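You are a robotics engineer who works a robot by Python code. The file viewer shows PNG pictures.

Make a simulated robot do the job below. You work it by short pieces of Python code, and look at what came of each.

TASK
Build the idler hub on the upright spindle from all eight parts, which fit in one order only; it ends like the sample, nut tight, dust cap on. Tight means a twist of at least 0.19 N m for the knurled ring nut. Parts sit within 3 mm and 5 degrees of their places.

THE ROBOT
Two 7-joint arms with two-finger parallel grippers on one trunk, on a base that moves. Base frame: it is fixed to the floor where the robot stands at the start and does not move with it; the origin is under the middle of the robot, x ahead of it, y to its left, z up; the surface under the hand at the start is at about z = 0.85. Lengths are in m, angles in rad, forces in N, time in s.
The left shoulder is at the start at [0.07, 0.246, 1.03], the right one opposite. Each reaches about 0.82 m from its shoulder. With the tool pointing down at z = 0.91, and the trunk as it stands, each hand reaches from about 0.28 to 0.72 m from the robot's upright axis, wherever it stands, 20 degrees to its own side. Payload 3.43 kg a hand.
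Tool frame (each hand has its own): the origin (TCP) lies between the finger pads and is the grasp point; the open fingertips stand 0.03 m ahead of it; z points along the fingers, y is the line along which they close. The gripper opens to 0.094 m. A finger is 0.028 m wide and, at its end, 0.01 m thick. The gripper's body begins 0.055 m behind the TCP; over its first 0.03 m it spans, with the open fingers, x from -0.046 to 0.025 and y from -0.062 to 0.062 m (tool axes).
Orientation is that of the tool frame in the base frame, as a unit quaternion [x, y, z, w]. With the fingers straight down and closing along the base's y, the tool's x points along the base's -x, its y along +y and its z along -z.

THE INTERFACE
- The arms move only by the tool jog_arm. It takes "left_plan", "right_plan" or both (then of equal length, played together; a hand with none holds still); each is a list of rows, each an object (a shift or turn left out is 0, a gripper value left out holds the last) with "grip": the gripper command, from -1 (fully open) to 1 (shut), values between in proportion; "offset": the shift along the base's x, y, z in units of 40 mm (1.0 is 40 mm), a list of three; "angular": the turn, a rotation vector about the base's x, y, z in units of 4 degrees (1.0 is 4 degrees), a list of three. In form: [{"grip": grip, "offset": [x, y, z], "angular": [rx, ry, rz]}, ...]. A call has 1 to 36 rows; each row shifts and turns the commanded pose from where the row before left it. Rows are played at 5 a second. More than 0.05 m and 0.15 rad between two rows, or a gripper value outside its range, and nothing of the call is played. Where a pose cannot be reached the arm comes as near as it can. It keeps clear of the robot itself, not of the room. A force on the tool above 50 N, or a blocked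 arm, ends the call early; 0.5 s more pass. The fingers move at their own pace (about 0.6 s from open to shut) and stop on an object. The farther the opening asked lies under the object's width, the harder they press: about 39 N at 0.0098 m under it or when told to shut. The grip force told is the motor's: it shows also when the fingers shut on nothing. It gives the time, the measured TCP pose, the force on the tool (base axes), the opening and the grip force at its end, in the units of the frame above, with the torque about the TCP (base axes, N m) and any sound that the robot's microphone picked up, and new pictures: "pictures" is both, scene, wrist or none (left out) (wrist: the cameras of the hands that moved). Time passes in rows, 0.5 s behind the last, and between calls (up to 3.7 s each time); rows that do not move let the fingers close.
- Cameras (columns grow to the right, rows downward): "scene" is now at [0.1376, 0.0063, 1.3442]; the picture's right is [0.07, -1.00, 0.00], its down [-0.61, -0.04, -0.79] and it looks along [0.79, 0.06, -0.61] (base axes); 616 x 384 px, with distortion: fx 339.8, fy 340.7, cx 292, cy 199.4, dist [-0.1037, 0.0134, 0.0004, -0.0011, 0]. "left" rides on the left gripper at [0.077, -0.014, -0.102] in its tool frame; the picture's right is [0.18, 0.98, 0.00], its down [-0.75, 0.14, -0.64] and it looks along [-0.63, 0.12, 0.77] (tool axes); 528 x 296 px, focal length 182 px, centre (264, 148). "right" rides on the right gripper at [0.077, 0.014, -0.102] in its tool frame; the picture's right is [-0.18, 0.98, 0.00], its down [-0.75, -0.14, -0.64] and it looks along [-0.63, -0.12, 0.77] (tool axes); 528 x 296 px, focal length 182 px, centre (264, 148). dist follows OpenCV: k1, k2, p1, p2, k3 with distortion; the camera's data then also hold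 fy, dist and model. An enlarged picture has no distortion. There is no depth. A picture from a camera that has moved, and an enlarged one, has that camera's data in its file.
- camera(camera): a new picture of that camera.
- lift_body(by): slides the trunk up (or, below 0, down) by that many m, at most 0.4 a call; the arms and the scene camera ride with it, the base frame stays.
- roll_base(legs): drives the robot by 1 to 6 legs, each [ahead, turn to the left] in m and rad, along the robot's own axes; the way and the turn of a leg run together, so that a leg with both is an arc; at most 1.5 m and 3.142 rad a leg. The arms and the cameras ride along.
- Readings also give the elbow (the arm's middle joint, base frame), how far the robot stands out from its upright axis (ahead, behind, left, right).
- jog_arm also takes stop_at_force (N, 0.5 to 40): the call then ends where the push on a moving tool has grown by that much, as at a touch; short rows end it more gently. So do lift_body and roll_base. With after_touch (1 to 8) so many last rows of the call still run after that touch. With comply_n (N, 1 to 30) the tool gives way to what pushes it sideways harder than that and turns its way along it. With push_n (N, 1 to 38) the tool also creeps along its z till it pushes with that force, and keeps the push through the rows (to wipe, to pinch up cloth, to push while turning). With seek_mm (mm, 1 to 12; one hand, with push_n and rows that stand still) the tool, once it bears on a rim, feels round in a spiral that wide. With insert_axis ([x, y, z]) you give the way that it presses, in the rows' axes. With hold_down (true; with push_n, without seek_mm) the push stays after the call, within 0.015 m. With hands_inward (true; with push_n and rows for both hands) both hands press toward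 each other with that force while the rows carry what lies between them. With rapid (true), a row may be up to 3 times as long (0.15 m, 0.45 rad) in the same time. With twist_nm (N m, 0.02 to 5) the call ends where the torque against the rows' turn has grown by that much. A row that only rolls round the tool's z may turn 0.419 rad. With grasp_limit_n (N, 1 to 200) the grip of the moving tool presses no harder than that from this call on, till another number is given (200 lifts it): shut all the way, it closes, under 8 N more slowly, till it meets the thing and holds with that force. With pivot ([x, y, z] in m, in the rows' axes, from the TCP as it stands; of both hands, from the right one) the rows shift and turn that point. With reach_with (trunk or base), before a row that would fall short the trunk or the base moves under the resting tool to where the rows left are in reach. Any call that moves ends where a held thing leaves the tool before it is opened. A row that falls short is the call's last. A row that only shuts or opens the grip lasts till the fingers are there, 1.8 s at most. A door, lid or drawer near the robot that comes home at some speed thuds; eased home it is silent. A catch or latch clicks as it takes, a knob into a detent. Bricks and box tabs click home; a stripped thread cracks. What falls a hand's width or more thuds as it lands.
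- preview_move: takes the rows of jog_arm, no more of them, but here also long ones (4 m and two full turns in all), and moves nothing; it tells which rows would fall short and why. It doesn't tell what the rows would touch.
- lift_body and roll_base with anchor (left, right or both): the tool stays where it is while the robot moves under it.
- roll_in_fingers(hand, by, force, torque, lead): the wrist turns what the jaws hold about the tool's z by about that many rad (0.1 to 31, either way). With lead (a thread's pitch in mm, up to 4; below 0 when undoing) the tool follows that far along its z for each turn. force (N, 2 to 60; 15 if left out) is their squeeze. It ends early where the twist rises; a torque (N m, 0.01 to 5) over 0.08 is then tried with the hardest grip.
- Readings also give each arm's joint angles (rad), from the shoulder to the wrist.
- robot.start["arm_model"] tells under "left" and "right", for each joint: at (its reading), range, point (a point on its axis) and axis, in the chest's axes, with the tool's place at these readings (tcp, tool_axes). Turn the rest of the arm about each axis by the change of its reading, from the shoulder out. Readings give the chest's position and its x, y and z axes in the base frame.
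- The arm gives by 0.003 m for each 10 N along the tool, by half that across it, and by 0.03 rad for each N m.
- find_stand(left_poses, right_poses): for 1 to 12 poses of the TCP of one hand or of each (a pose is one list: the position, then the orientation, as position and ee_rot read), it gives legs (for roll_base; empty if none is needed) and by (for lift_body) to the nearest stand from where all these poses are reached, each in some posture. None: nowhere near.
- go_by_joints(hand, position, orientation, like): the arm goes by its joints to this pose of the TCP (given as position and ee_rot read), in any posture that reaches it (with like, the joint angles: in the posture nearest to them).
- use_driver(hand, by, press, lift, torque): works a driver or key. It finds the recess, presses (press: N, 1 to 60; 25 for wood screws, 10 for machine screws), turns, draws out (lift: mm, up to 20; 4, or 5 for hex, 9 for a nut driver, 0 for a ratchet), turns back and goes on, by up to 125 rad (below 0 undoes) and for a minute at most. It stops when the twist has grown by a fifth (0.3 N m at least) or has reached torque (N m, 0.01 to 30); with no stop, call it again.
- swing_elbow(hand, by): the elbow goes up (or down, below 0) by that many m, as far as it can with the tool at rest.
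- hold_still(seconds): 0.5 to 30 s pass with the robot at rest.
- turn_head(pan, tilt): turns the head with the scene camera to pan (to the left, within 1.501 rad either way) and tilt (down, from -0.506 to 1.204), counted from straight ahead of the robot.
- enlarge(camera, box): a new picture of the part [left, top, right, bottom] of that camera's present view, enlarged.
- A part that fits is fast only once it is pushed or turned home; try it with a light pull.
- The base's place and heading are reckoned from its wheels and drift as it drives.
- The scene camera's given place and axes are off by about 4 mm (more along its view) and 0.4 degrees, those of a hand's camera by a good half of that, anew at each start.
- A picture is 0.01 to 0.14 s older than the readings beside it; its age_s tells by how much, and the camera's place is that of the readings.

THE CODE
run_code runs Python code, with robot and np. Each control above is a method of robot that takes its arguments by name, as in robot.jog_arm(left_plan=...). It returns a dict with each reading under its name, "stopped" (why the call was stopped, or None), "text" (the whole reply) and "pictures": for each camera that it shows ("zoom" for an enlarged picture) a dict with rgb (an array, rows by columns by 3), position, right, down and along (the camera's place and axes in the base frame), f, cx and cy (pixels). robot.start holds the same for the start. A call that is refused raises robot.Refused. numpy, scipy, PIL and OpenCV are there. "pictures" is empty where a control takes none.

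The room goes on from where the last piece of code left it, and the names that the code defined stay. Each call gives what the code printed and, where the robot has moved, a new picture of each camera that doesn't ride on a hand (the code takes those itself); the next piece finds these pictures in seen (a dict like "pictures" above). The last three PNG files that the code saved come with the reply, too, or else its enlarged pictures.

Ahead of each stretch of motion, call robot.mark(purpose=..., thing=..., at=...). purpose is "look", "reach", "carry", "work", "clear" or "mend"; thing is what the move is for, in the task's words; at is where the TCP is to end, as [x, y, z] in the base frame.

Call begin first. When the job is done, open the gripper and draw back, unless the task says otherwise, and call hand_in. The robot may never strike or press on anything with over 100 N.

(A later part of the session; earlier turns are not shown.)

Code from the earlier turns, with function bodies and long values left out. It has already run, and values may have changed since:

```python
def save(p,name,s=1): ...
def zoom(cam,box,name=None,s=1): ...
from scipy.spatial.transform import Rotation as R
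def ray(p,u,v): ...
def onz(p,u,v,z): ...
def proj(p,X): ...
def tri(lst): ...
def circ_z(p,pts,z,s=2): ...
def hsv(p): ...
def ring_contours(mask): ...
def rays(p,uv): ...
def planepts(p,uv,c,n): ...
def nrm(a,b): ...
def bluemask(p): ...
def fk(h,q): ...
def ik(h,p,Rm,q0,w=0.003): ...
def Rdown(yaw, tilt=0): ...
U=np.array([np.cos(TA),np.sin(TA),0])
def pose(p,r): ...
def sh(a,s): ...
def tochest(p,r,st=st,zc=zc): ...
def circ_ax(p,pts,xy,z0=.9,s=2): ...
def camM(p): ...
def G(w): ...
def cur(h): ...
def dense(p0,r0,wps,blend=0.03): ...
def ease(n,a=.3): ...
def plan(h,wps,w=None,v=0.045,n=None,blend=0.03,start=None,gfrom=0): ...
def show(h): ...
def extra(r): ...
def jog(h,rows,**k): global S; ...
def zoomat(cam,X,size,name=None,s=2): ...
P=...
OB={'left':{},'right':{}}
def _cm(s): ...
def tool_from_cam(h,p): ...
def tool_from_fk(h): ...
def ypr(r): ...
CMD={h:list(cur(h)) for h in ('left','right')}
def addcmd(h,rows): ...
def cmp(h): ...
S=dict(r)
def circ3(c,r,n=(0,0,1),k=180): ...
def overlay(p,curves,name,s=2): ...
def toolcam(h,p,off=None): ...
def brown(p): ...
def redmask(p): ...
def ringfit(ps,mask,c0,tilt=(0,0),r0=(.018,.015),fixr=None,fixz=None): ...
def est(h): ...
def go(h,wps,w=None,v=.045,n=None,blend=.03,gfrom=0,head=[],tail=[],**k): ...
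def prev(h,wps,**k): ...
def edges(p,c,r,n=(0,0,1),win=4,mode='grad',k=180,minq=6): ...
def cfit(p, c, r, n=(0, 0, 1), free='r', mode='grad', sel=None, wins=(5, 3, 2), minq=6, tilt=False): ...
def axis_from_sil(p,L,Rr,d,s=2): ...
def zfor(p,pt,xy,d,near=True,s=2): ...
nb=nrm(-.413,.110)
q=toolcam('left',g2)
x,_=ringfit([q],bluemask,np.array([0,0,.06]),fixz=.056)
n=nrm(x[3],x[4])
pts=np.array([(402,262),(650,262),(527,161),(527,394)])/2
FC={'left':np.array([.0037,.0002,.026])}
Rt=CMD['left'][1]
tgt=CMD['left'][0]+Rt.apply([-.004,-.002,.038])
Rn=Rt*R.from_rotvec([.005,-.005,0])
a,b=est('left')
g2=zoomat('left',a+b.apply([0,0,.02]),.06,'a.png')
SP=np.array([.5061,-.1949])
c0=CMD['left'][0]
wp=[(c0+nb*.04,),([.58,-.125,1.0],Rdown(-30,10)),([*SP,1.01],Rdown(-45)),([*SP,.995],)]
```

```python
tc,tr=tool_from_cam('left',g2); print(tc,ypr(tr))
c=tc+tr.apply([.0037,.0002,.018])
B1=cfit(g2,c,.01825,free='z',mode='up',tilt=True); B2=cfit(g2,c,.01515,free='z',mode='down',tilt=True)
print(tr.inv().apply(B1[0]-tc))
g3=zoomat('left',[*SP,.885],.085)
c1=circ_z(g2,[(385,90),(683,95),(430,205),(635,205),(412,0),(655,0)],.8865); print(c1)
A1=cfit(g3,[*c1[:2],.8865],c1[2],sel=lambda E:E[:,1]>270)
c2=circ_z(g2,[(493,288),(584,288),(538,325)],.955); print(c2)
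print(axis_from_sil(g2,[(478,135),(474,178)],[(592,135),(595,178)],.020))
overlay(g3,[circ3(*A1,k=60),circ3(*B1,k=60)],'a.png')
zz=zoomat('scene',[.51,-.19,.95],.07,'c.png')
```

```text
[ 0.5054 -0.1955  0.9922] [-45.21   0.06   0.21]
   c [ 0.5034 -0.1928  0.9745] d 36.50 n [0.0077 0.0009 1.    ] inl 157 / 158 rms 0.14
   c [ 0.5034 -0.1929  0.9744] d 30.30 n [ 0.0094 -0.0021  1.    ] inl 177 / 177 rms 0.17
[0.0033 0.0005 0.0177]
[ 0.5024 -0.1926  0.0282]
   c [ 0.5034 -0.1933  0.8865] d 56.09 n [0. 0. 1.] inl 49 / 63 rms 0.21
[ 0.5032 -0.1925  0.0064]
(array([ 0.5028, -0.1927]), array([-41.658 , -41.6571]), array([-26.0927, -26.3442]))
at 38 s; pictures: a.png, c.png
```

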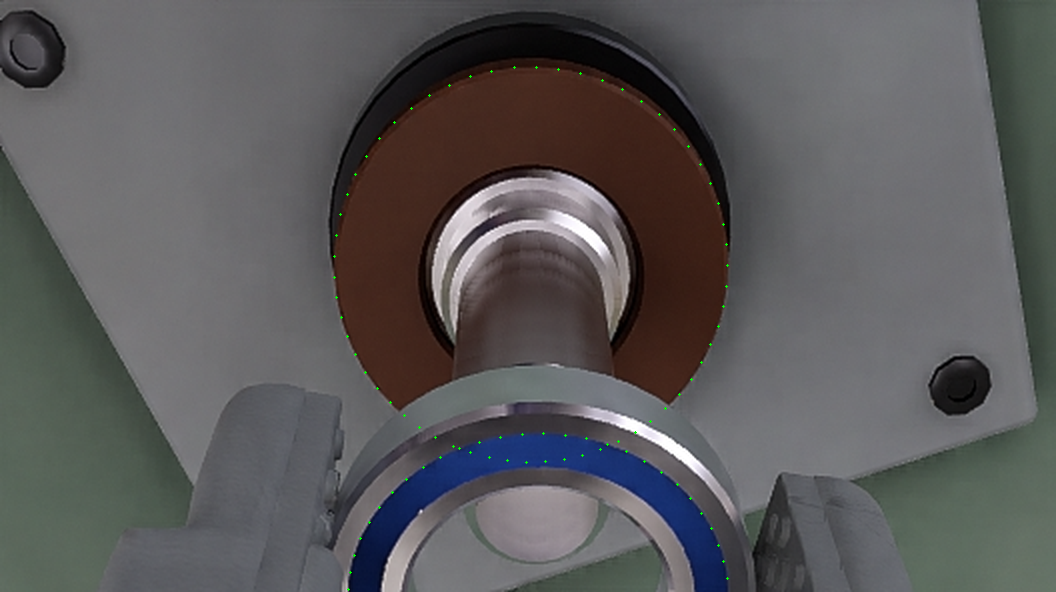

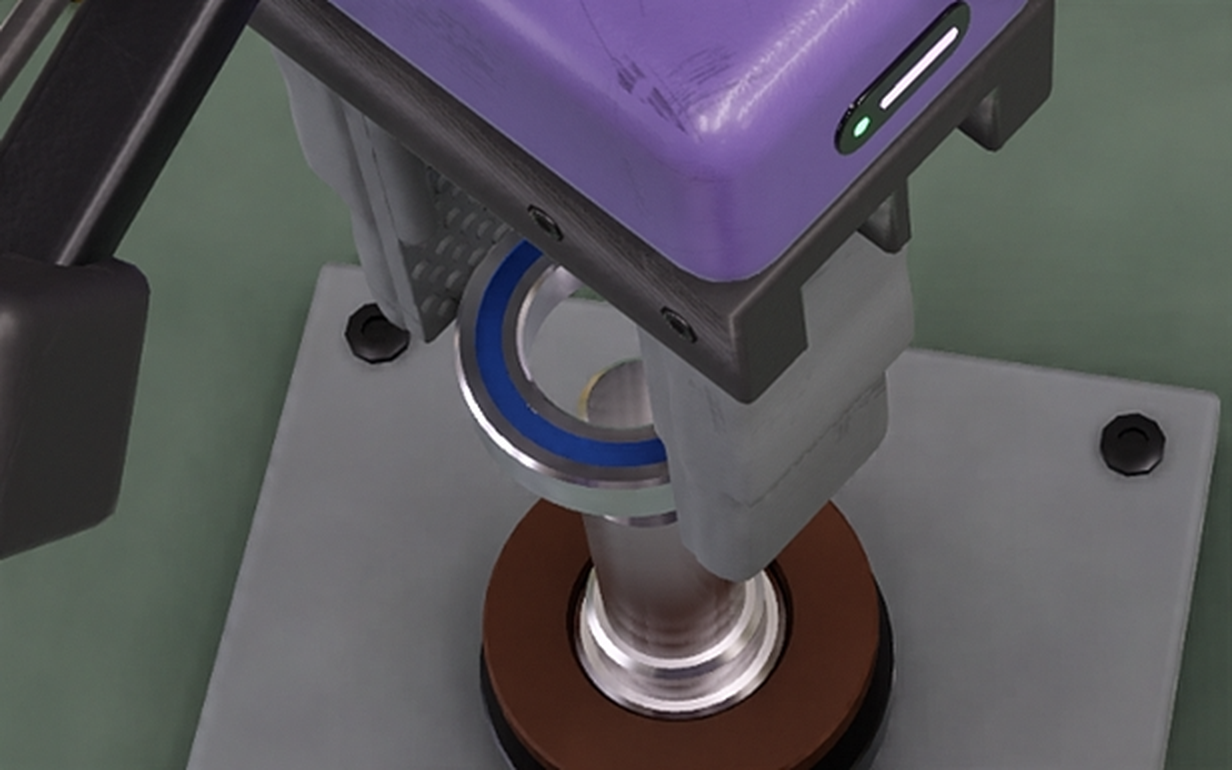

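```python
CMD['left'][0][2]=.9928
go('left',[([.5059,-.1948,.928],)],v=.016)
if abs(S['left_ft_force'][2])<3:
    r=go('left',[([.5059,-.1948,.906],)],v=.003,stop_at_force=15)
a,b=est('left')
g2=zoomat('left',a+[0,0,-.02],.07,'a.png')
tc,tr=tool_from_cam('left',g2); c=tc+tr.apply([.0037,.0002,.018])
B1=cfit(g2,c,.01825,free='z',mode='up',tilt=True); print(tr.inv().apply(B1[0]-tc))
zz=zoomat('scene',[.51,-.19,.89],.07,'c.png')
```

```text
left p [ 0.5073 -0.1955  0.9292] ypr [-45.18   0.13   0.32] F [-0.5, -0.2, 0.2] T [0.0, 0.02, 0.01] w 0.0407 gf 38.7 q [2.616, -0.19, 0.796, 1.998, -0.197, -0.791, 0.36] stop: None
  > left joints allow a turn about the tool's z of: [4.887, -0.524]
  est [ 0.507  -0.1944  0.9292] [-45.12   0.05   0.24] cmd [ 0.5059 -0.1948  0.928 ] [-45.   0.   0.]
left p [ 0.506  -0.1949  0.9163] ypr [-45.18   0.09   0.21] F [-0.2, -0.2, 0.6] T [-0.02, 0.01, 0.0] w 0.0408 gf 39.0 q [2.594, -0.216, 0.782, 1.997, -0.213, -0.752, 0.351] stop: stopped in row 10 (left hand): the force on the tool changed by as much as was asked; the commanded pose now lies on the row's line, as far along as the tool got
  > left joints allow a turn about the tool's z of: [4.887, -0.175]
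  > stopped in row 10 (left hand): the force on the tool changed by as much as was asked; the commanded pose now lies on the row's line, as far along as the tool got
  est [ 0.5053 -0.1944  0.9156] [-45.17   0.03   0.16] cmd [ 0.5059 -0.1948  0.906 ] [-45.   0.   0.]
  (cmd uncertain)
   c [ 0.5027 -0.1913  0.897 ] d 36.50 n [0.0091 0.0035 1.    ] inl 139 / 141 rms 0.14
[0.0034 0.0005 0.0176]
at 42 s; pictures: scene, a.png, c.png
```

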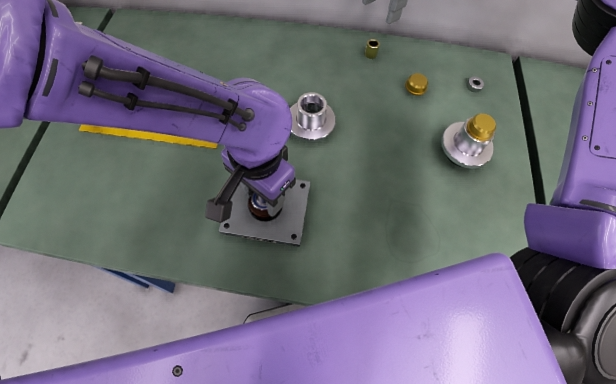

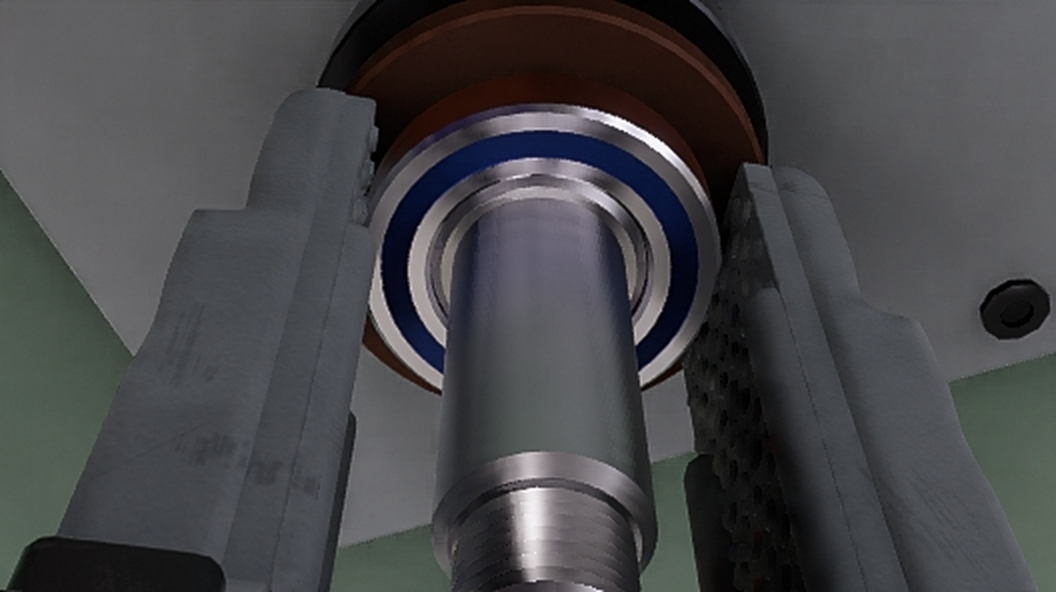

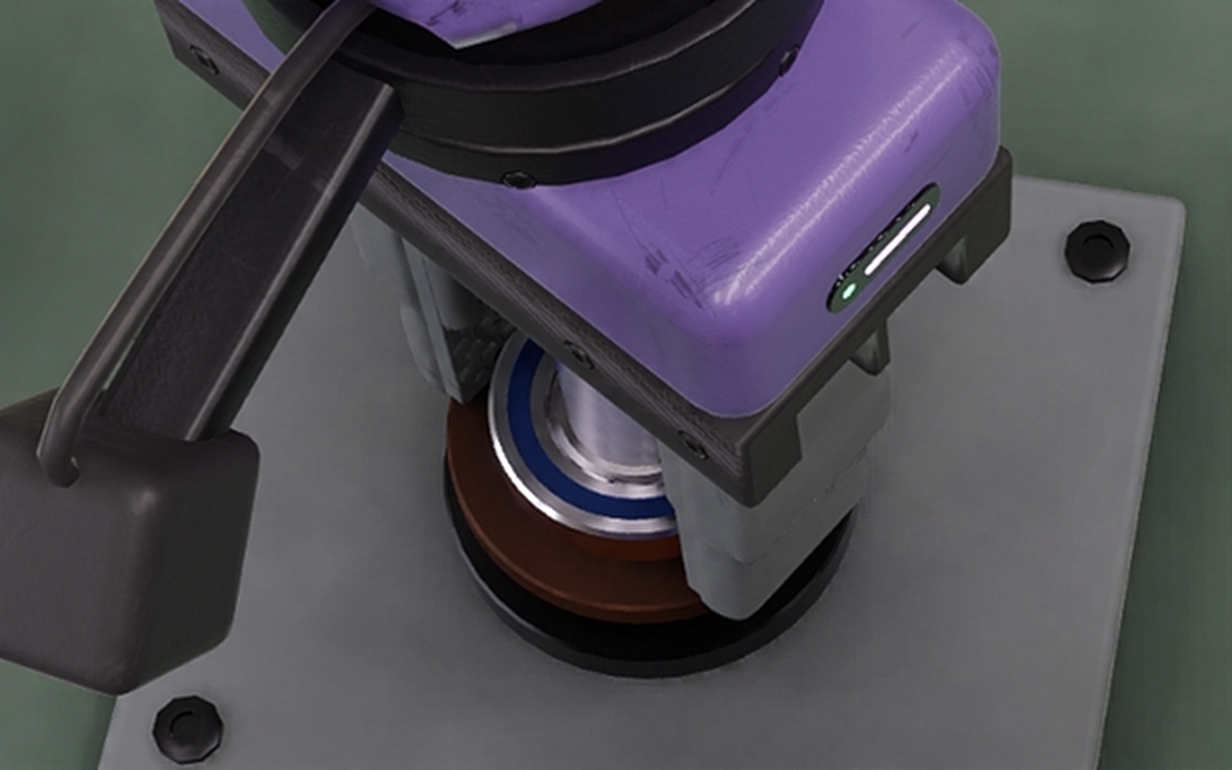

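```python
g=zoomat('right',P['spacer'],.06); OB['right']['spacer'].append(g)
for n in ('cap',): OB['right'].setdefault(n,[]).append(zoomat('right',P[n],.07))
for p in OB['right']['spacer']: cfit(p,P['spacer'],.0103,mode='up',wins=(8,5,3,2))
robot.mark(purpose='clear',thing='blue (inner) bearing',at=[.506,-.195,1.01])
jog('left',[{'grip':G(.058)}])
a,b=est('left'); CMD['left'][0][2]=a[2]
lp=plan('left',[([*SP,1.02],),([.66,.04,1.01],),([.737,.141,.95],)],start=tuple(CMD['left']),blend=.02)
rp=plan('right',[([.866,-.452,.95],)],start=tuple(CMD['right']),n=len(lp),w=.05)
t=robot.preview_move(left_plan=lp,right_plan=rp)['text']; print(t)
if t.startswith('every'):
    robot.mark(purpose='reach',thing='spacer sleeve (the left hand goes toward the red bearing)',at=[.866,-.452,.95])
    r=robot.jog_arm(left_plan=lp,right_plan=rp); S=dict(r); show('left'); show('right'); extra(r); addcmd('left',lp); addcmd('right',rp)
    cmp('left');pr=cmp('right')
    g=zoomat('right',P['spacer']+[0,0,.005],.085,'a.png'); OB['right']['spacer'].append(g)
    gl=zoomat('left',P['red'],.06,'b.png'); OB['left']['red'].append(gl)
    zz=zoomat('scene',[.51,-.19,.90],.09,'c.png')
```

```text
c [ 0.8594 -0.4552  0.882 ] d 20.20 n [0. 0. 1.] inl 175 / 180 rms 0.34
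   c [ 0.8637 -0.4533  0.882 ] d 21.97 n [0. 0. 1.] inl 24 / 41 rms 0.42
left p [ 0.5063 -0.1951  0.9161] ypr [-45.18   0.09   0.21] F [0.4, -0.2, -0.3] T [0.02, -0.03, 0.0] w 0.0579 gf 0.1 q [2.594, -0.218, 0.782, 1.997, -0.213, -0.75, 0.351] stop: None
  > left_mean force: [-0.18, 0.64, -0.02]
  > right_mean force: [0.2, 0.15, -0.01]
  > left joints allow a turn about the tool's z of: [4.887, -0.175]
every row is in reach
left p [0.736  0.1416 0.9499] ypr [-45.18   0.26   0.02] F [0.1, -0.6, 0.4] T [-0.01, 0.02, -0.01] w 0.0579 gf 0.0 q [2.145, 0.337, 0.442, 1.159, -0.234, -1.344, -0.309] stop: None
right p [ 0.8656 -0.4525  0.9489] ypr [-60.1    0.26  -0.02] F [-0.2, 0.8, 0.8] T [0.0, -0.01, 0.0] w 0.0499 gf 0.0 q [1.868, 0.524, 0.883, 0.831, 1.641, 1.649, -2.267] stop: None
  > left joints allow a turn about the tool's z of: [3.142, -3.84]
  > right joints allow a turn about the tool's z of: [5.236, -0.698]
   left read [0.736  0.1416 0.9499] [-45.18   0.26   0.02]
   left cam [0.7343 0.1413 0.9512] [-45.28   0.07   0.07]
   left fk [0.7352 0.1437 0.95  ] [-45.16   0.06  -0.02]
   left cmd [0.737 0.141 0.95 ] [-45.   0.   0.]
   right read [ 0.8656 -0.4525  0.9489] [-60.1    0.26  -0.02]
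   right cam [ 0.8657 -0.4517  0.9496] [-59.93   0.22  -0.02]
   right fk [ 0.866  -0.4493  0.9496] [-59.98   0.41  -0.03]
   right cmd [ 0.866 -0.452  0.95 ] [-60.   0.   0.]
at 46 s; pictures: scene, a.png, b.png, c.png
```

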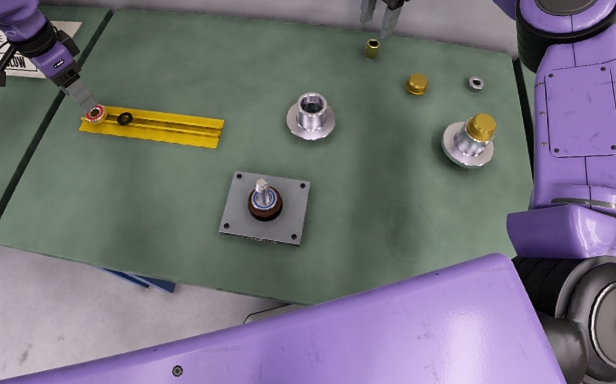

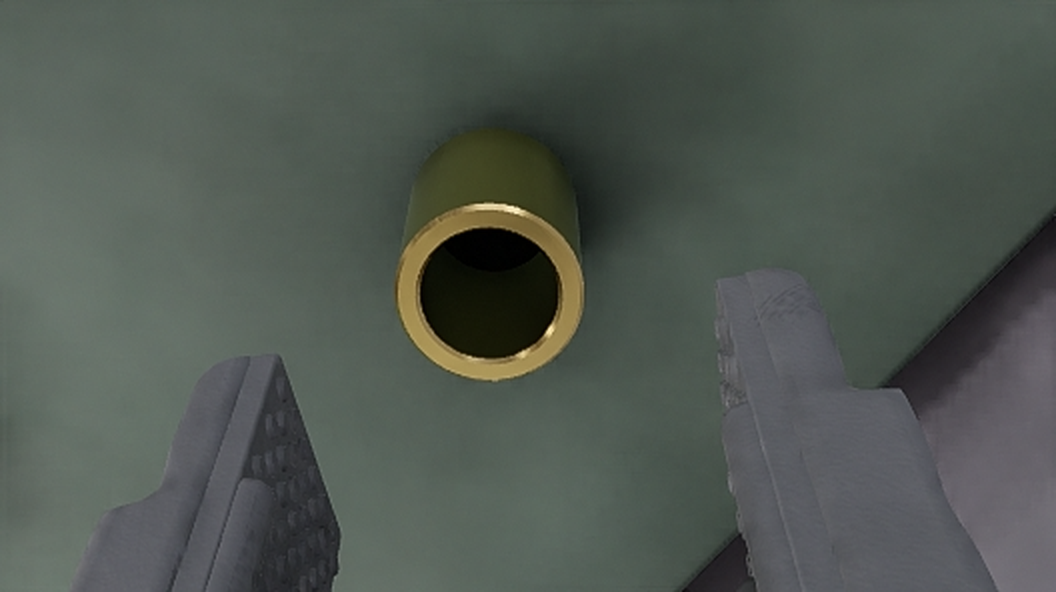

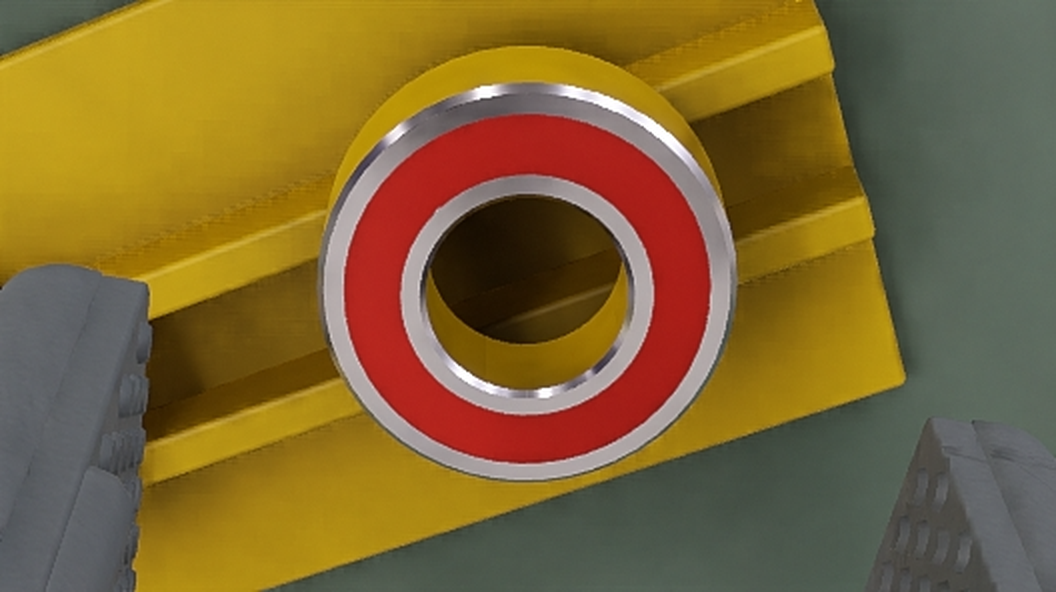

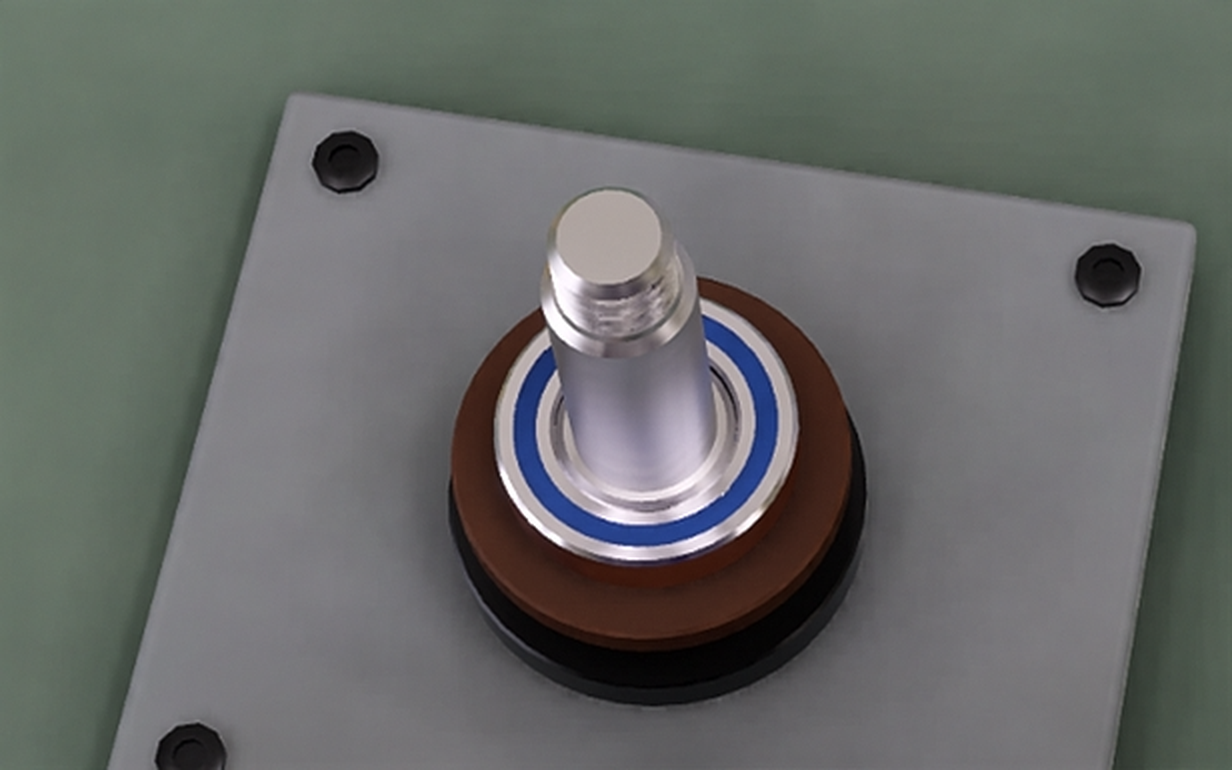

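```python
q=toolcam('right',g)
for z in (.028,.03,.032):
    A=[onz(q,u/2,v/2,z) for u,v in [(279,354),(717,279),(340,535)]]; print(z,A[1]-A[0],(A[0]+A[1])/2,(A[0]+A[2])/2)
c=circ_z(q,[(396,292),(585,290),(490,202),(492,380)],.068); print(c)
A=cfit(q,[*c[:2],.068],.014,free='z',mode='down',wins=(3,2))
print(cfit(q,A[0],.0105,mode='up'))
print(zfor(q,(492,128),A[0][:2],.028))
tc,tr=tool_from_cam('right',g); print(tc+tr.apply(A[0]))
p=OB['right']['spacer'][1]; save(p,'a.png',2)
cfit(p,tc+tr.apply(A[0]),.014,free='z',mode='down',wins=(8,5,3,2))
```

```text
0.028 [-0.0001  0.0513  0.    ] [ 0.0139 -0.0003  0.028 ] [ 0.0006 -0.0261  0.028 ]
0.03 [-0.0001  0.0521  0.    ] [ 0.013  -0.0005  0.03  ] [-0.0006 -0.0267  0.03  ]
0.032 [-0.0001  0.0529  0.    ] [ 0.012  -0.0008  0.032 ] [-0.0017 -0.0273  0.032 ]
[-0.0019 -0.0045  0.0141]
   c [-0.0022 -0.0046  0.0685] d 28.00 n [0. 0. 1.] inl 161 / 180 rms 0.31
   c [-0.0021 -0.0047  0.0685] d 20.94 n [0. 0. 1.] inl 163 / 180 rms 0.34
(array([-0.0021, -0.0047,  0.0685]), np.float64(0.01046865590011119), array([0., 0., 1.]))
0.1
[ 0.8627 -0.4557  0.8811]
   c [ 0.8631 -0.4568  0.8788] d 28.00 n [0. 0. 1.] inl 139 / 177 rms 0.32
at 46 s; pictures: a.png
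```

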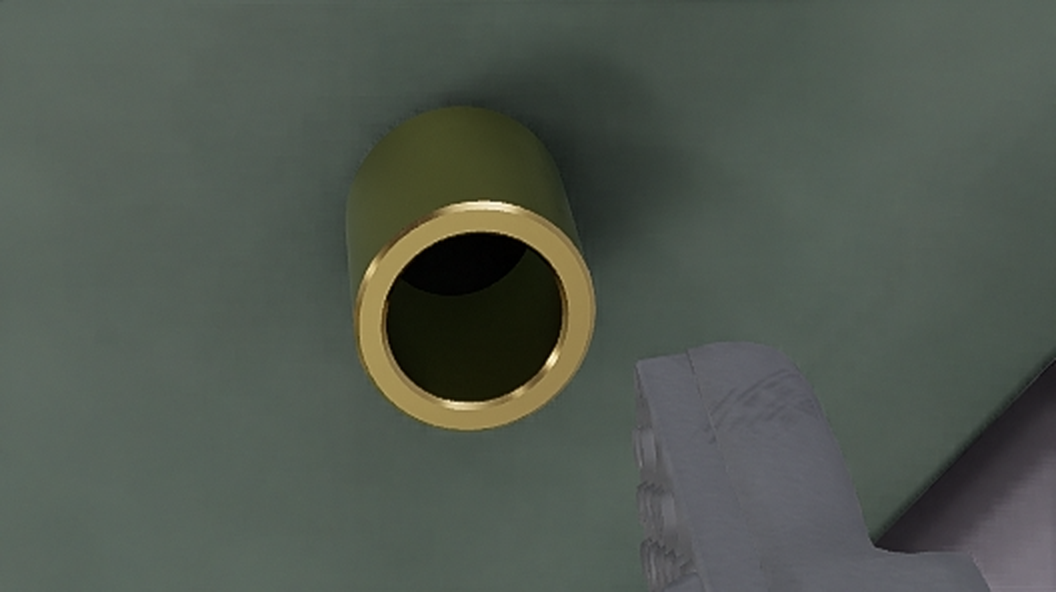

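```python
FC['right']=np.array([.0003,-.0004,.0287])
tgt=CMD['right'][0]+CMD['right'][1].apply([-.0025,-.0042,.059])
robot.mark(purpose='reach',thing='spacer sleeve',at=list(map(float,tgt)))
go('right',[(tgt+[0,0,.035],),(tgt,)],v=.02,blend=.015)
a,b=est('right'); g=zoomat('right',a+[0,0,-.012],.06); q=toolcam('right',g)
A=cfit(q,[.0003,-.0004,.0095],.0105,free='z',mode='up',wins=(10,5,3,2))
if np.linalg.norm(A[0][:2]-FC['right'][:2])<.003:
    jog('right',[{'grip':1}])
    wp=[(tgt+[0,0,.08],),([.70,-.33,1.02],),([*SP,1.02],),([*SP,1.003],)]
    if .024<S['right_width']<.03 and prev('right',wp):
        robot.mark(purpose='carry',thing='spacer sleeve',at=[*map(float,SP),.935])
        go('right',wp,blend=.02)
        a,b=est('right')
        g2=zoomat('right',a+[0,0,-.04],.085,'a.png')
        g3=zoomat('right',[*SP,.89],.07,'b.png')
        zz=zoomat('scene',[.51,-.19,.95],.07,'c.png')
else: save(g,'a.png',2)
```

```text
right p [ 0.8638 -0.4556  0.8905] ypr [-60.1    0.26  -0.02] F [-0.3, 0.0, 0.2] T [-0.02, 0.02, 0.05] w 0.0499 gf 0.1 q [1.759, 0.536, 0.906, 0.833, 1.649, 1.529, -2.217] stop: None
  > right joints allow a turn about the tool's z of: [5.236, -0.698]
  est [ 0.8635 -0.4554  0.8899] [-59.99   0.3   -0.09] cmd [ 0.8636 -0.4563  0.891 ] [-60.   0.   0.]
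numpy/_core/fromnumeric.py:3860: RuntimeWarning: Mean of empty slice.
  return _methods._mean(a, axis=axis, dtype=dtype,
numpy/_core/_methods.py:144: RuntimeWarning: invalid value encountered in scalar divide
  ret = ret.dtype.type(ret / rcount)
   c [ 0.0003 -0.0004  0.0095] d 21.00 n [0. 0. 1.] inl 0 / 0 rms nan
right p [ 0.8638 -0.4558  0.8901] ypr [-60.1    0.26  -0.02] F [-0.2, 0.2, -0.4] T [0.02, 0.01, -0.03] w 0.0002 gf 26.5 q [1.758, 0.534, 0.906, 0.831, 1.651, 1.529, -2.217] stop: None
  > left_mean force: [-0.04, -0.28, -0.19]
  > right_mean force: [-0.18, -0.01, -0.04]
  > right joints allow a turn about the tool's z of: [5.236, -0.698]
at 49 s; pictures: scene, 189_zoom.png
```

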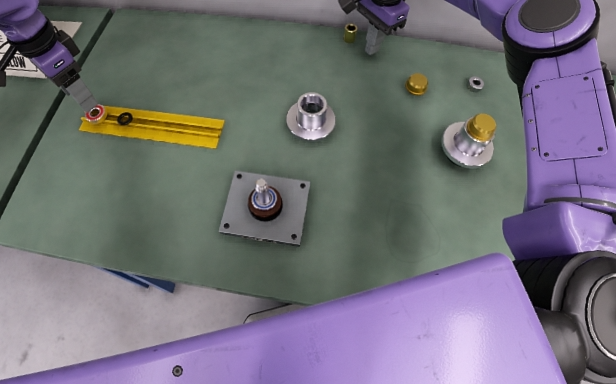

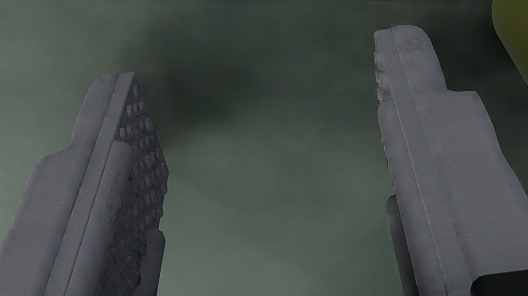

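```python
pr=cmp('right'); save(pr,'a.png',2)
zz=zoom('scene',[315,5,411,65],'b.png',2)
print(S['text'])
```

```text
right read [ 0.8638 -0.4558  0.8901] [-60.1    0.26  -0.02]
   right cam [ 0.8636 -0.4557  0.889 ] [-60.04   0.32  -0.15]
   right fk [ 0.8638 -0.4522  0.8898] [-59.86   0.41  -0.1 ]
   right cmd [ 0.8636 -0.4563  0.891 ] [-60.   0.   0.]
t: 48.5
left_position: [0.7361, 0.1416, 0.9498]
left_ee_rot: [0.384, 0.923, 0.001, -0.001]
left_ft_force: [0.1, 1.1, 1.2]
left_mean force: [-0.04, -0.28, -0.19]
left_torque: [0.02, 0.0, 0.03]
left_width: 0.0579
left_finger_force: 0.0
left_joint angles: [2.147, 0.337, 0.442, 1.161, -0.236, -1.342, -0.309]
left_elbow: [0.4244, 0.1571, 1.2581]
right_position: [0.8638, -0.4558, 0.8901]
right_ee_rot: [0.501, 0.866, 0.001, -0.002]
right_ft_force: [-0.2, 0.2, -0.4]
right_mean force: [-0.18, -0.01, -0.04]
right_torque: [0.02, 0.01, -0.03]
right_width: 0.0002
right_finger_force: 26.5
right_joint angles: [1.758, 0.534, 0.906, 0.831, 1.651, 1.529, -2.217]
right_elbow: [0.5513, -0.5346, 1.1595]
right joints allow a turn about the tool's z of: [5.236, -0.698]
trunk travel left (down, up): [-0.711, 0.129]
robot x, y, heading: [0.1624, -0.2187, 0.165]
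stands out: [0.708, 0.272, 0.401, 0.449]
chest position: [0.163, -0.2199, 1.1308]
chest axes: [[0.9867, 0.1625, -0.0002], [-0.1625, 0.9867, 0.0], [0.0002, 0.0, 1.0]]
head pan, tilt: [-0.25, 1.148]
at 49 s; pictures: a.png, b.png
```

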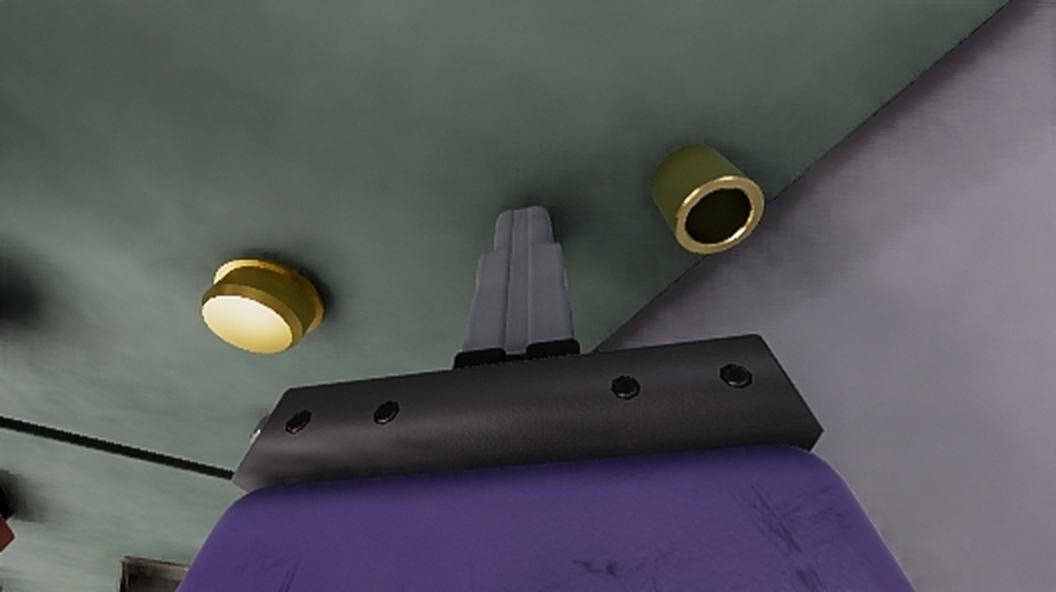

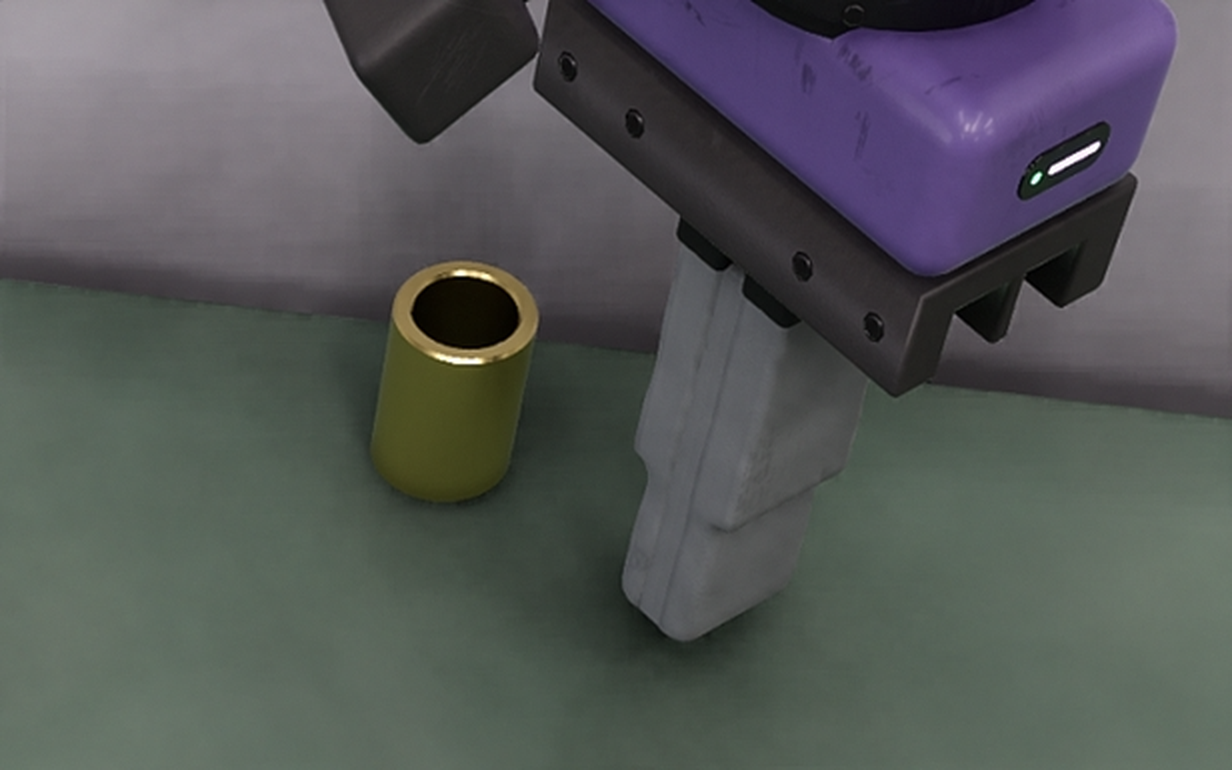

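```python
c=onz(pr,360,107.5,.881); print(c)
g=zoomat('right',c,.06,'a.png')
A=cfit(g,c,.0105,mode='up',wins=(12,6,3,2)); P['spacer']=A[0]
shr=sh(np.array([.1625,-.2205,.1645]),-1); print(shr,np.linalg.norm(A[0][:2]-shr))
print('back edge u',[onz(pr,u/2,v/2,.849)@U for u,v in [(600,350),(1010,2)]],A[0]@U)
tg=np.array([*A[0][:2],.891])
prev('right',[(CMD['right'][0]+[0,0,.05],),(tg+[0,0,.05],),(tg,)])
print(robot.find_stand(right_poses=[pose(tg,Rdown(-60))])['text'])
print(np.array([.1625,-.2205,0])@U)
```

```text
[ 0.9162 -0.4144  0.881 ]
   c [ 0.9162 -0.4154  0.881 ] d 20.76 n [0. 0. 1.] inl 155 / 180 rms 0.33
[ 0.2718 -0.4517] 0.6453566598628816
back edge u [np.float64(1.033702785979023), np.float64(1.0300957180249681)] 0.9938724005545033
7 right hand would fall short: row 4, 5 (row 4: the arm is stretched; short by 0.009 m and 0.0 rad; no clear posture reaches the last pose from here; it does with the base 0.1 m ahead and 0.0 to the left; it does with the tool turned by [0.262, -0.454, 0.0] rad about the base axes; with reach_with the robot looks for a place from which the rows are in reach)
legs: [[0.15, 0.0]]
by: 0.0
0.21551601057165687
at 49 s; pictures: scene, a.png
```

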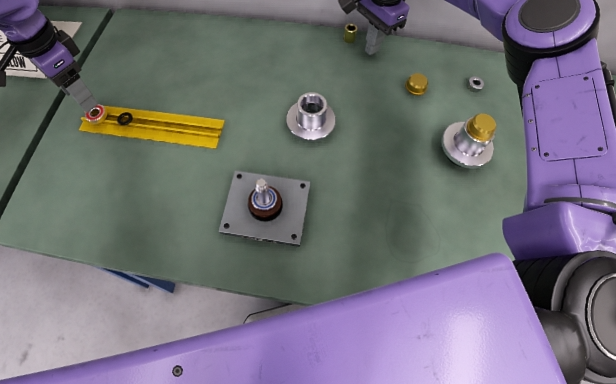

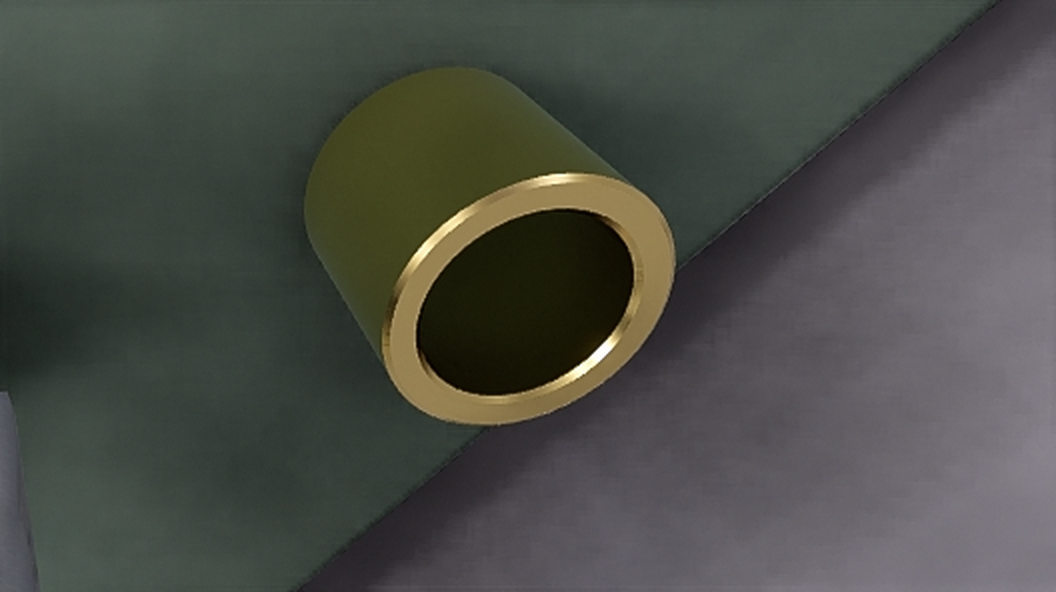

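```python
RS=Rdown(-42,18); gp=np.array([*P['spacer'][:2],.873]); tg=gp-RS.apply([0,0,.018]); hov=tg-RS.apply([0,0,.045])
wp=[(CMD['right'][0]+[0,0,.045],),(hov,RS)]
ok=prev('right',wp+[(tg,)],blend=.01)
if ok:
    robot.mark(purpose='mend',thing='spacer sleeve',at=list(map(float,tg)))
    go('right',wp,w=.05,blend=.02,v=.03)
    g=zoomat('right',P['spacer'],.07,'a.png')
    A=cfit(g,P['spacer'],.0105,free='z',mode='up',wins=(12,6,3,2))
    tc,tr=tool_from_cam('right',g); print(tc,tr.inv().apply(A[0]-tc))
```

```text
9 every row is in reach
right p [ 0.9017 -0.4029  0.9324] ypr [-41.95 -17.41  -0.1 ] F [0.0, -0.4, 0.3] T [-0.01, -0.01, -0.04] w 0.0503 gf 0.1 q [1.833, 0.358, 0.85, 0.831, 1.477, 1.436, -2.264] stop: None
  > right joints allow a turn about the tool's z of: [5.236, -0.698]
  est [ 0.902  -0.4021  0.9328] [-42.01 -17.49  -0.1 ] cmd [ 0.9017 -0.4024  0.9329] [-42. -18.   0.]
   c [ 0.9186 -0.4175  0.8795] d 21.00 n [0. 0. 1.] inl 150 / 180 rms 0.30
[ 0.9023 -0.4026  0.9326] [-0.0051  0.0001  0.0572]
at 51 s; pictures: scene, a.png
```

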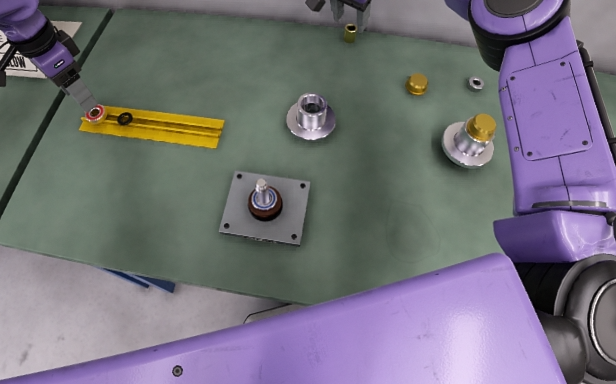

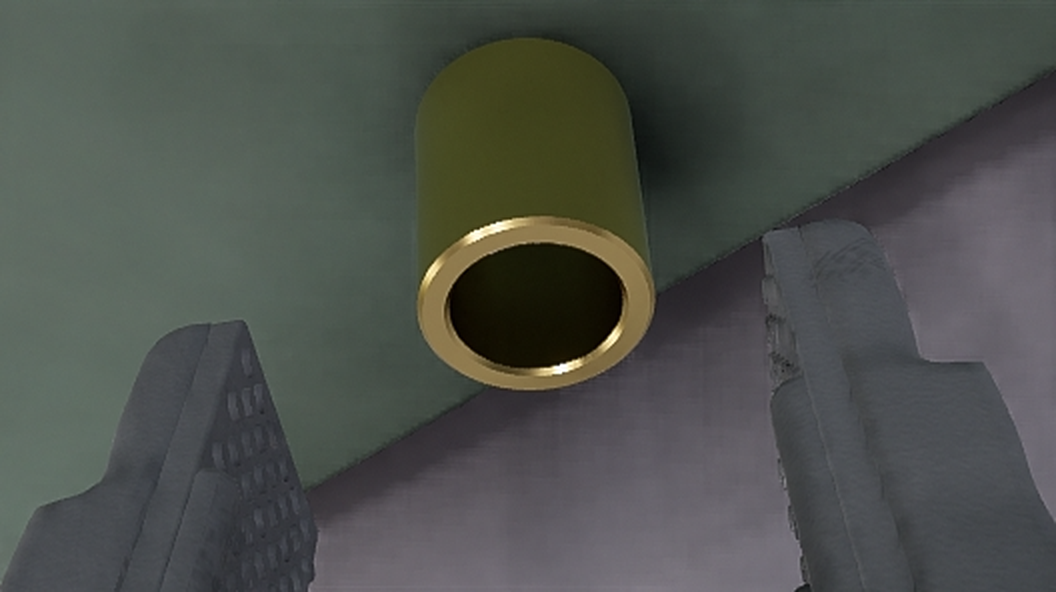

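```python
tgt=CMD['right'][0]+CMD['right'][1].apply([-.001,.0005,.046])
robot.mark(purpose='reach',thing='spacer sleeve',at=list(map(float,tgt)))
go('right',[(tgt,)],v=.018)
g=zoomat('right',P['spacer'],.07)
A=cfit(g,[.9175,-.4165,.881],.0104,free='z',mode='up',wins=(12,6,3,2))
nE=len(edges(g,A[0],A[1],win=2,mode='up')[0])
tc,tr=tool_from_cam('right',g); d=tr.inv().apply(A[0]-tc); print(nE,d)
if nE>100 and abs(d[1])<.003 and abs(d[0]+.003)<.005:
    jog('right',[{'grip':1}])
    RS2=Rdown(-50,18); off=RS2.apply([d[0],-.0004,d[2]])
    e=np.array([*SP,.995])-off
    wp=[(tgt+[-.01,0,.08],),([.70,-.31,1.025],),(e+[0,0,.018],RS2),(e,)]
    if .024<S['right_width']<.03 and prev('right',wp+[(e-[0,0,.075],)]):
        robot.mark(purpose='carry',thing='spacer sleeve',at=list(map(float,e-[0,0,.07])))
        go('right',wp,blend=.02)
        a,b=est('right')
        g2=zoomat('right',[*SP,.965],.075,'a.png')
        g3=zoomat('right',[*SP,.90],.08,'b.png')
        zz=zoomat('scene',[.51,-.19,.95],.07,'c.png')
else: save(g,'a.png',2)
```

```text
right p [ 0.9136 -0.4114  0.8894] ypr [-41.95 -17.41  -0.1 ] F [-0.8, 0.7, 0.6] T [0.0, 0.02, 0.03] w 0.0503 gf 0.0 q [1.709, 0.321, 0.867, 0.689, 1.494, 1.377, -2.3] stop: None
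  > right joints allow a turn about the tool's z of: [5.236, -0.698]
  est [ 0.913  -0.4124  0.8894] [-42.05 -17.48  -0.12] cmd [ 0.9133 -0.4122  0.8895] [-42. -18.   0.]
   c [ 0.9173 -0.4175  0.8807] d 20.80 n [0. 0. 1.] inl 137 / 164 rms 0.32
164 [-0.0036 -0.0001  0.0098]
right p [ 0.9139 -0.4113  0.8892] ypr [-41.95 -17.41  -0.1 ] F [-1.1, -0.7, 0.4] T [-0.01, -0.01, 0.0] w 0.0269 gf 38.9 q [1.705, 0.318, 0.867, 0.684, 1.494, 1.377, -2.304] stop: None
  > left_mean force: [-0.1, 0.17, 0.16]
  > right_mean force: [-0.21, -0.05, 0.11]
  > right joints allow a turn about the tool's z of: [5.236, -0.698]
18 every row is in reach
right p [ 0.501  -0.1887  1.0034] ypr [-50.04 -17.45   0.15] F [0.1, 0.4, -0.9] T [0.0, -0.01, 0.0] w 0.0269 gf 39.0 q [2.306, 0.22, 1.199, 2.089, 1.511, 1.658, -0.967] stop: None
  > right joints allow a turn about the tool's z of: [4.014, -1.92]
  est [ 0.5015 -0.1888  1.0029] [-49.98 -17.52   0.12] cmd [ 0.5023 -0.1897  1.0032] [-50. -18.   0.]
at 57 s; pictures: scene, a.png, b.png, c.png
```

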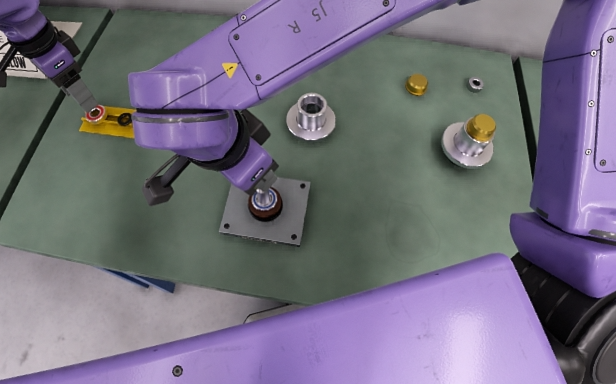

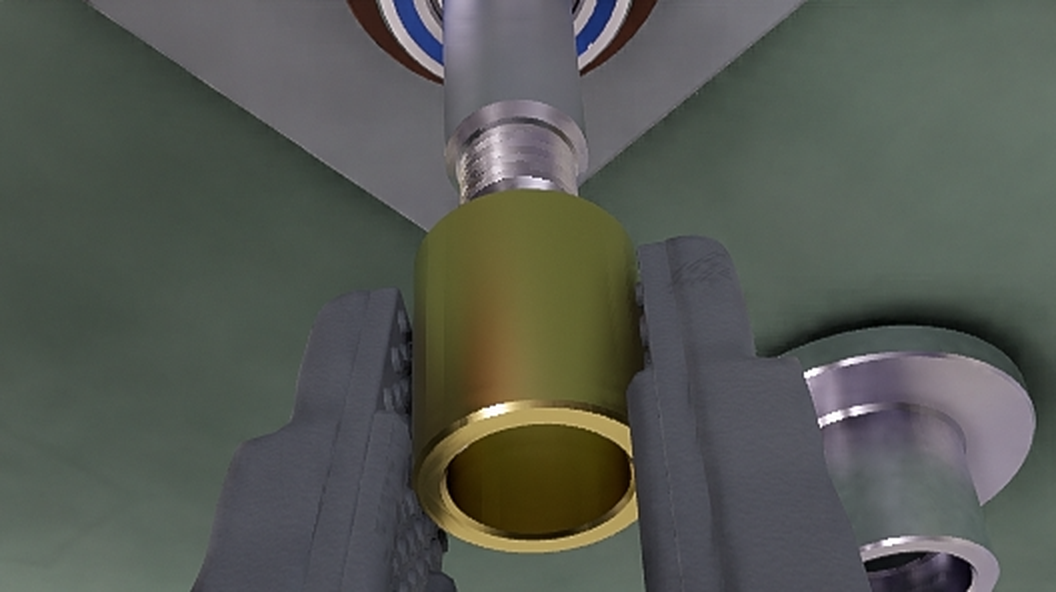

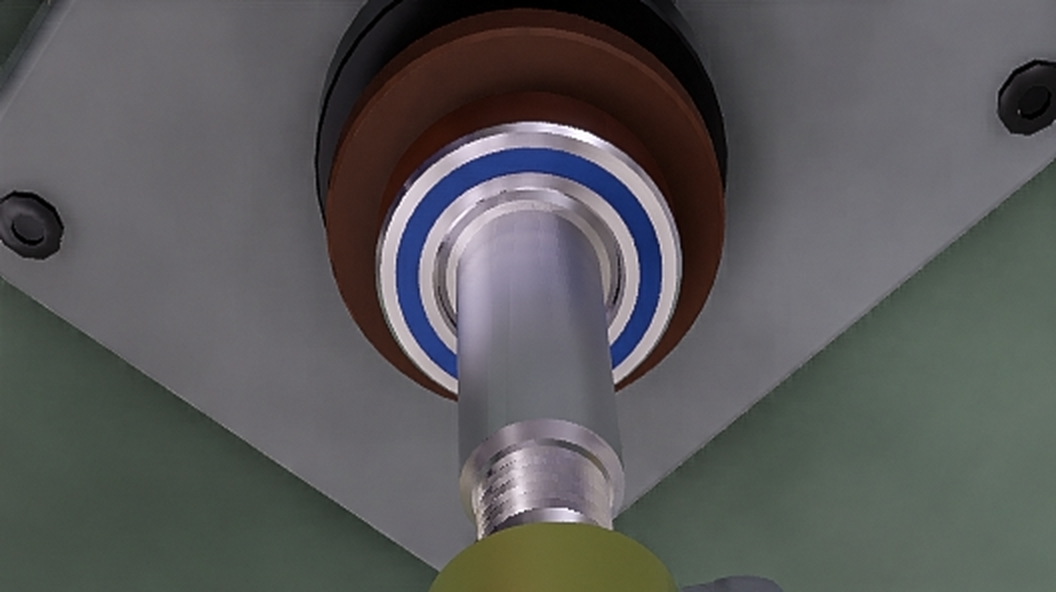

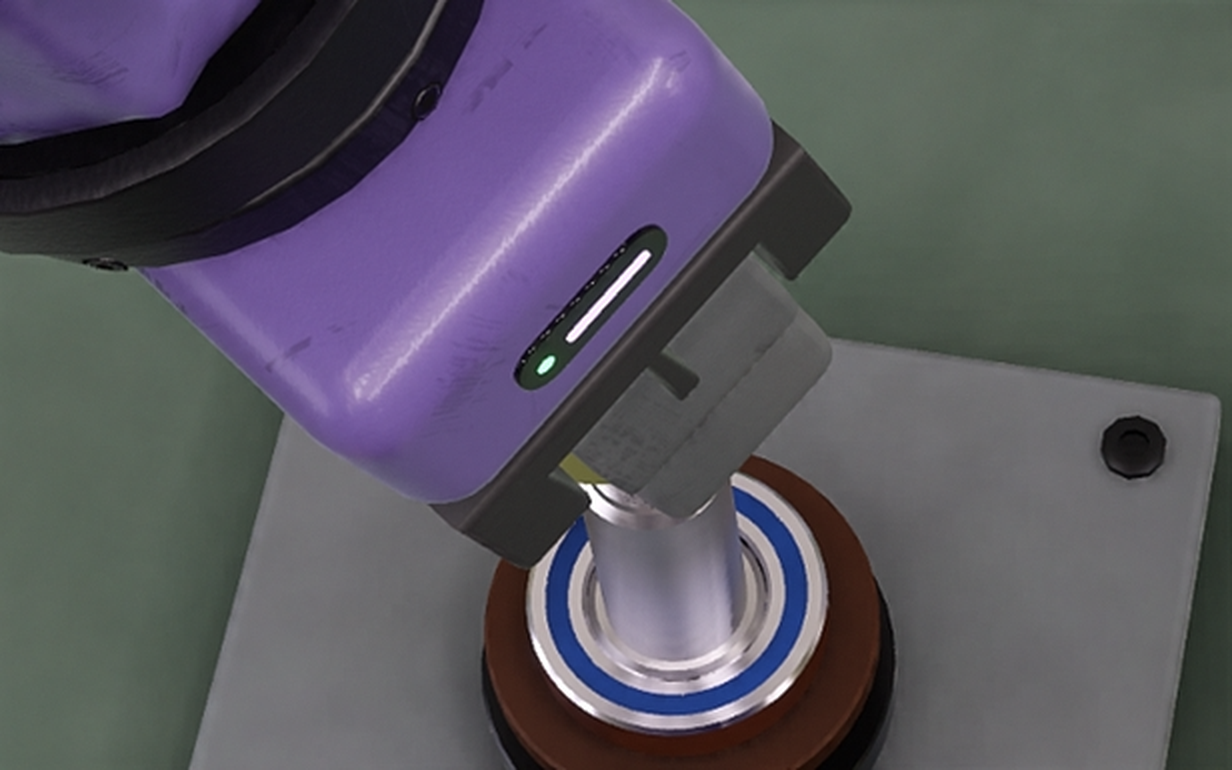

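```python
tc,tr=tool_from_cam('right',g2); print(tc)
c=circ_z(g3,[(397,265),(661,262),(530,148)],.893); print(c)
B1=cfit(g3,[*c[:2],.893],.01825,free='z',mode='up',tilt=True); B2=cfit(g3,[*c[:2],.893],.01515,free='z',mode='down',tilt=True)
print(axis_from_sil(g3,[(457,300),(459,450)],[(607,300),(622,450)],.020))
c0=tc+tr.apply([d[0],-.0004,d[2]]); print(c0)
A=cfit(g2,c0,.0104,free='z',mode='up',wins=(4,3,2),tilt=True)
A2=cfit(g2,c0,.0138,free='z',mode='grad',wins=(3,2),tilt=True)
print(zfor(g2,(530,190),c0[:2],.028))
overlay(g2,[circ3(c0,.014,k=60),circ3(c0-[0,0,.0315],.014,k=60),circ3([*B1[0][:2],B1[0][2]+.0445],.01,k=40)],'a.png')
```

```text
[ 0.5019 -0.1889  1.0029]
[ 0.507  -0.1967  0.0183]
   c [ 0.5062 -0.1955  0.8954] d 36.50 n [-0.0019 -0.0016  1.    ] inl 143 / 143 rms 0.13
   c [ 0.5064 -0.1957  0.895 ] d 30.30 n [-0.002  -0.0054  1.    ] inl 134 / 135 rms 0.14
(array([ 0.5059, -0.195 ]), array([-62.4949, -62.5981]), array([-52.2299, -52.435 ]))
[ 0.5057 -0.194   0.9947]
   c [ 0.5046 -0.1936  0.9955] d 20.80 n [ 0.002  -0.0108  0.9999] inl 128 / 147 rms 0.27
   c [ 0.5047 -0.1935  0.9956] d 27.60 n [-0.0159  0.0267  0.9995] inl 112 / 143 rms 0.36
0.9625
at 57 s; pictures: a.png
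```

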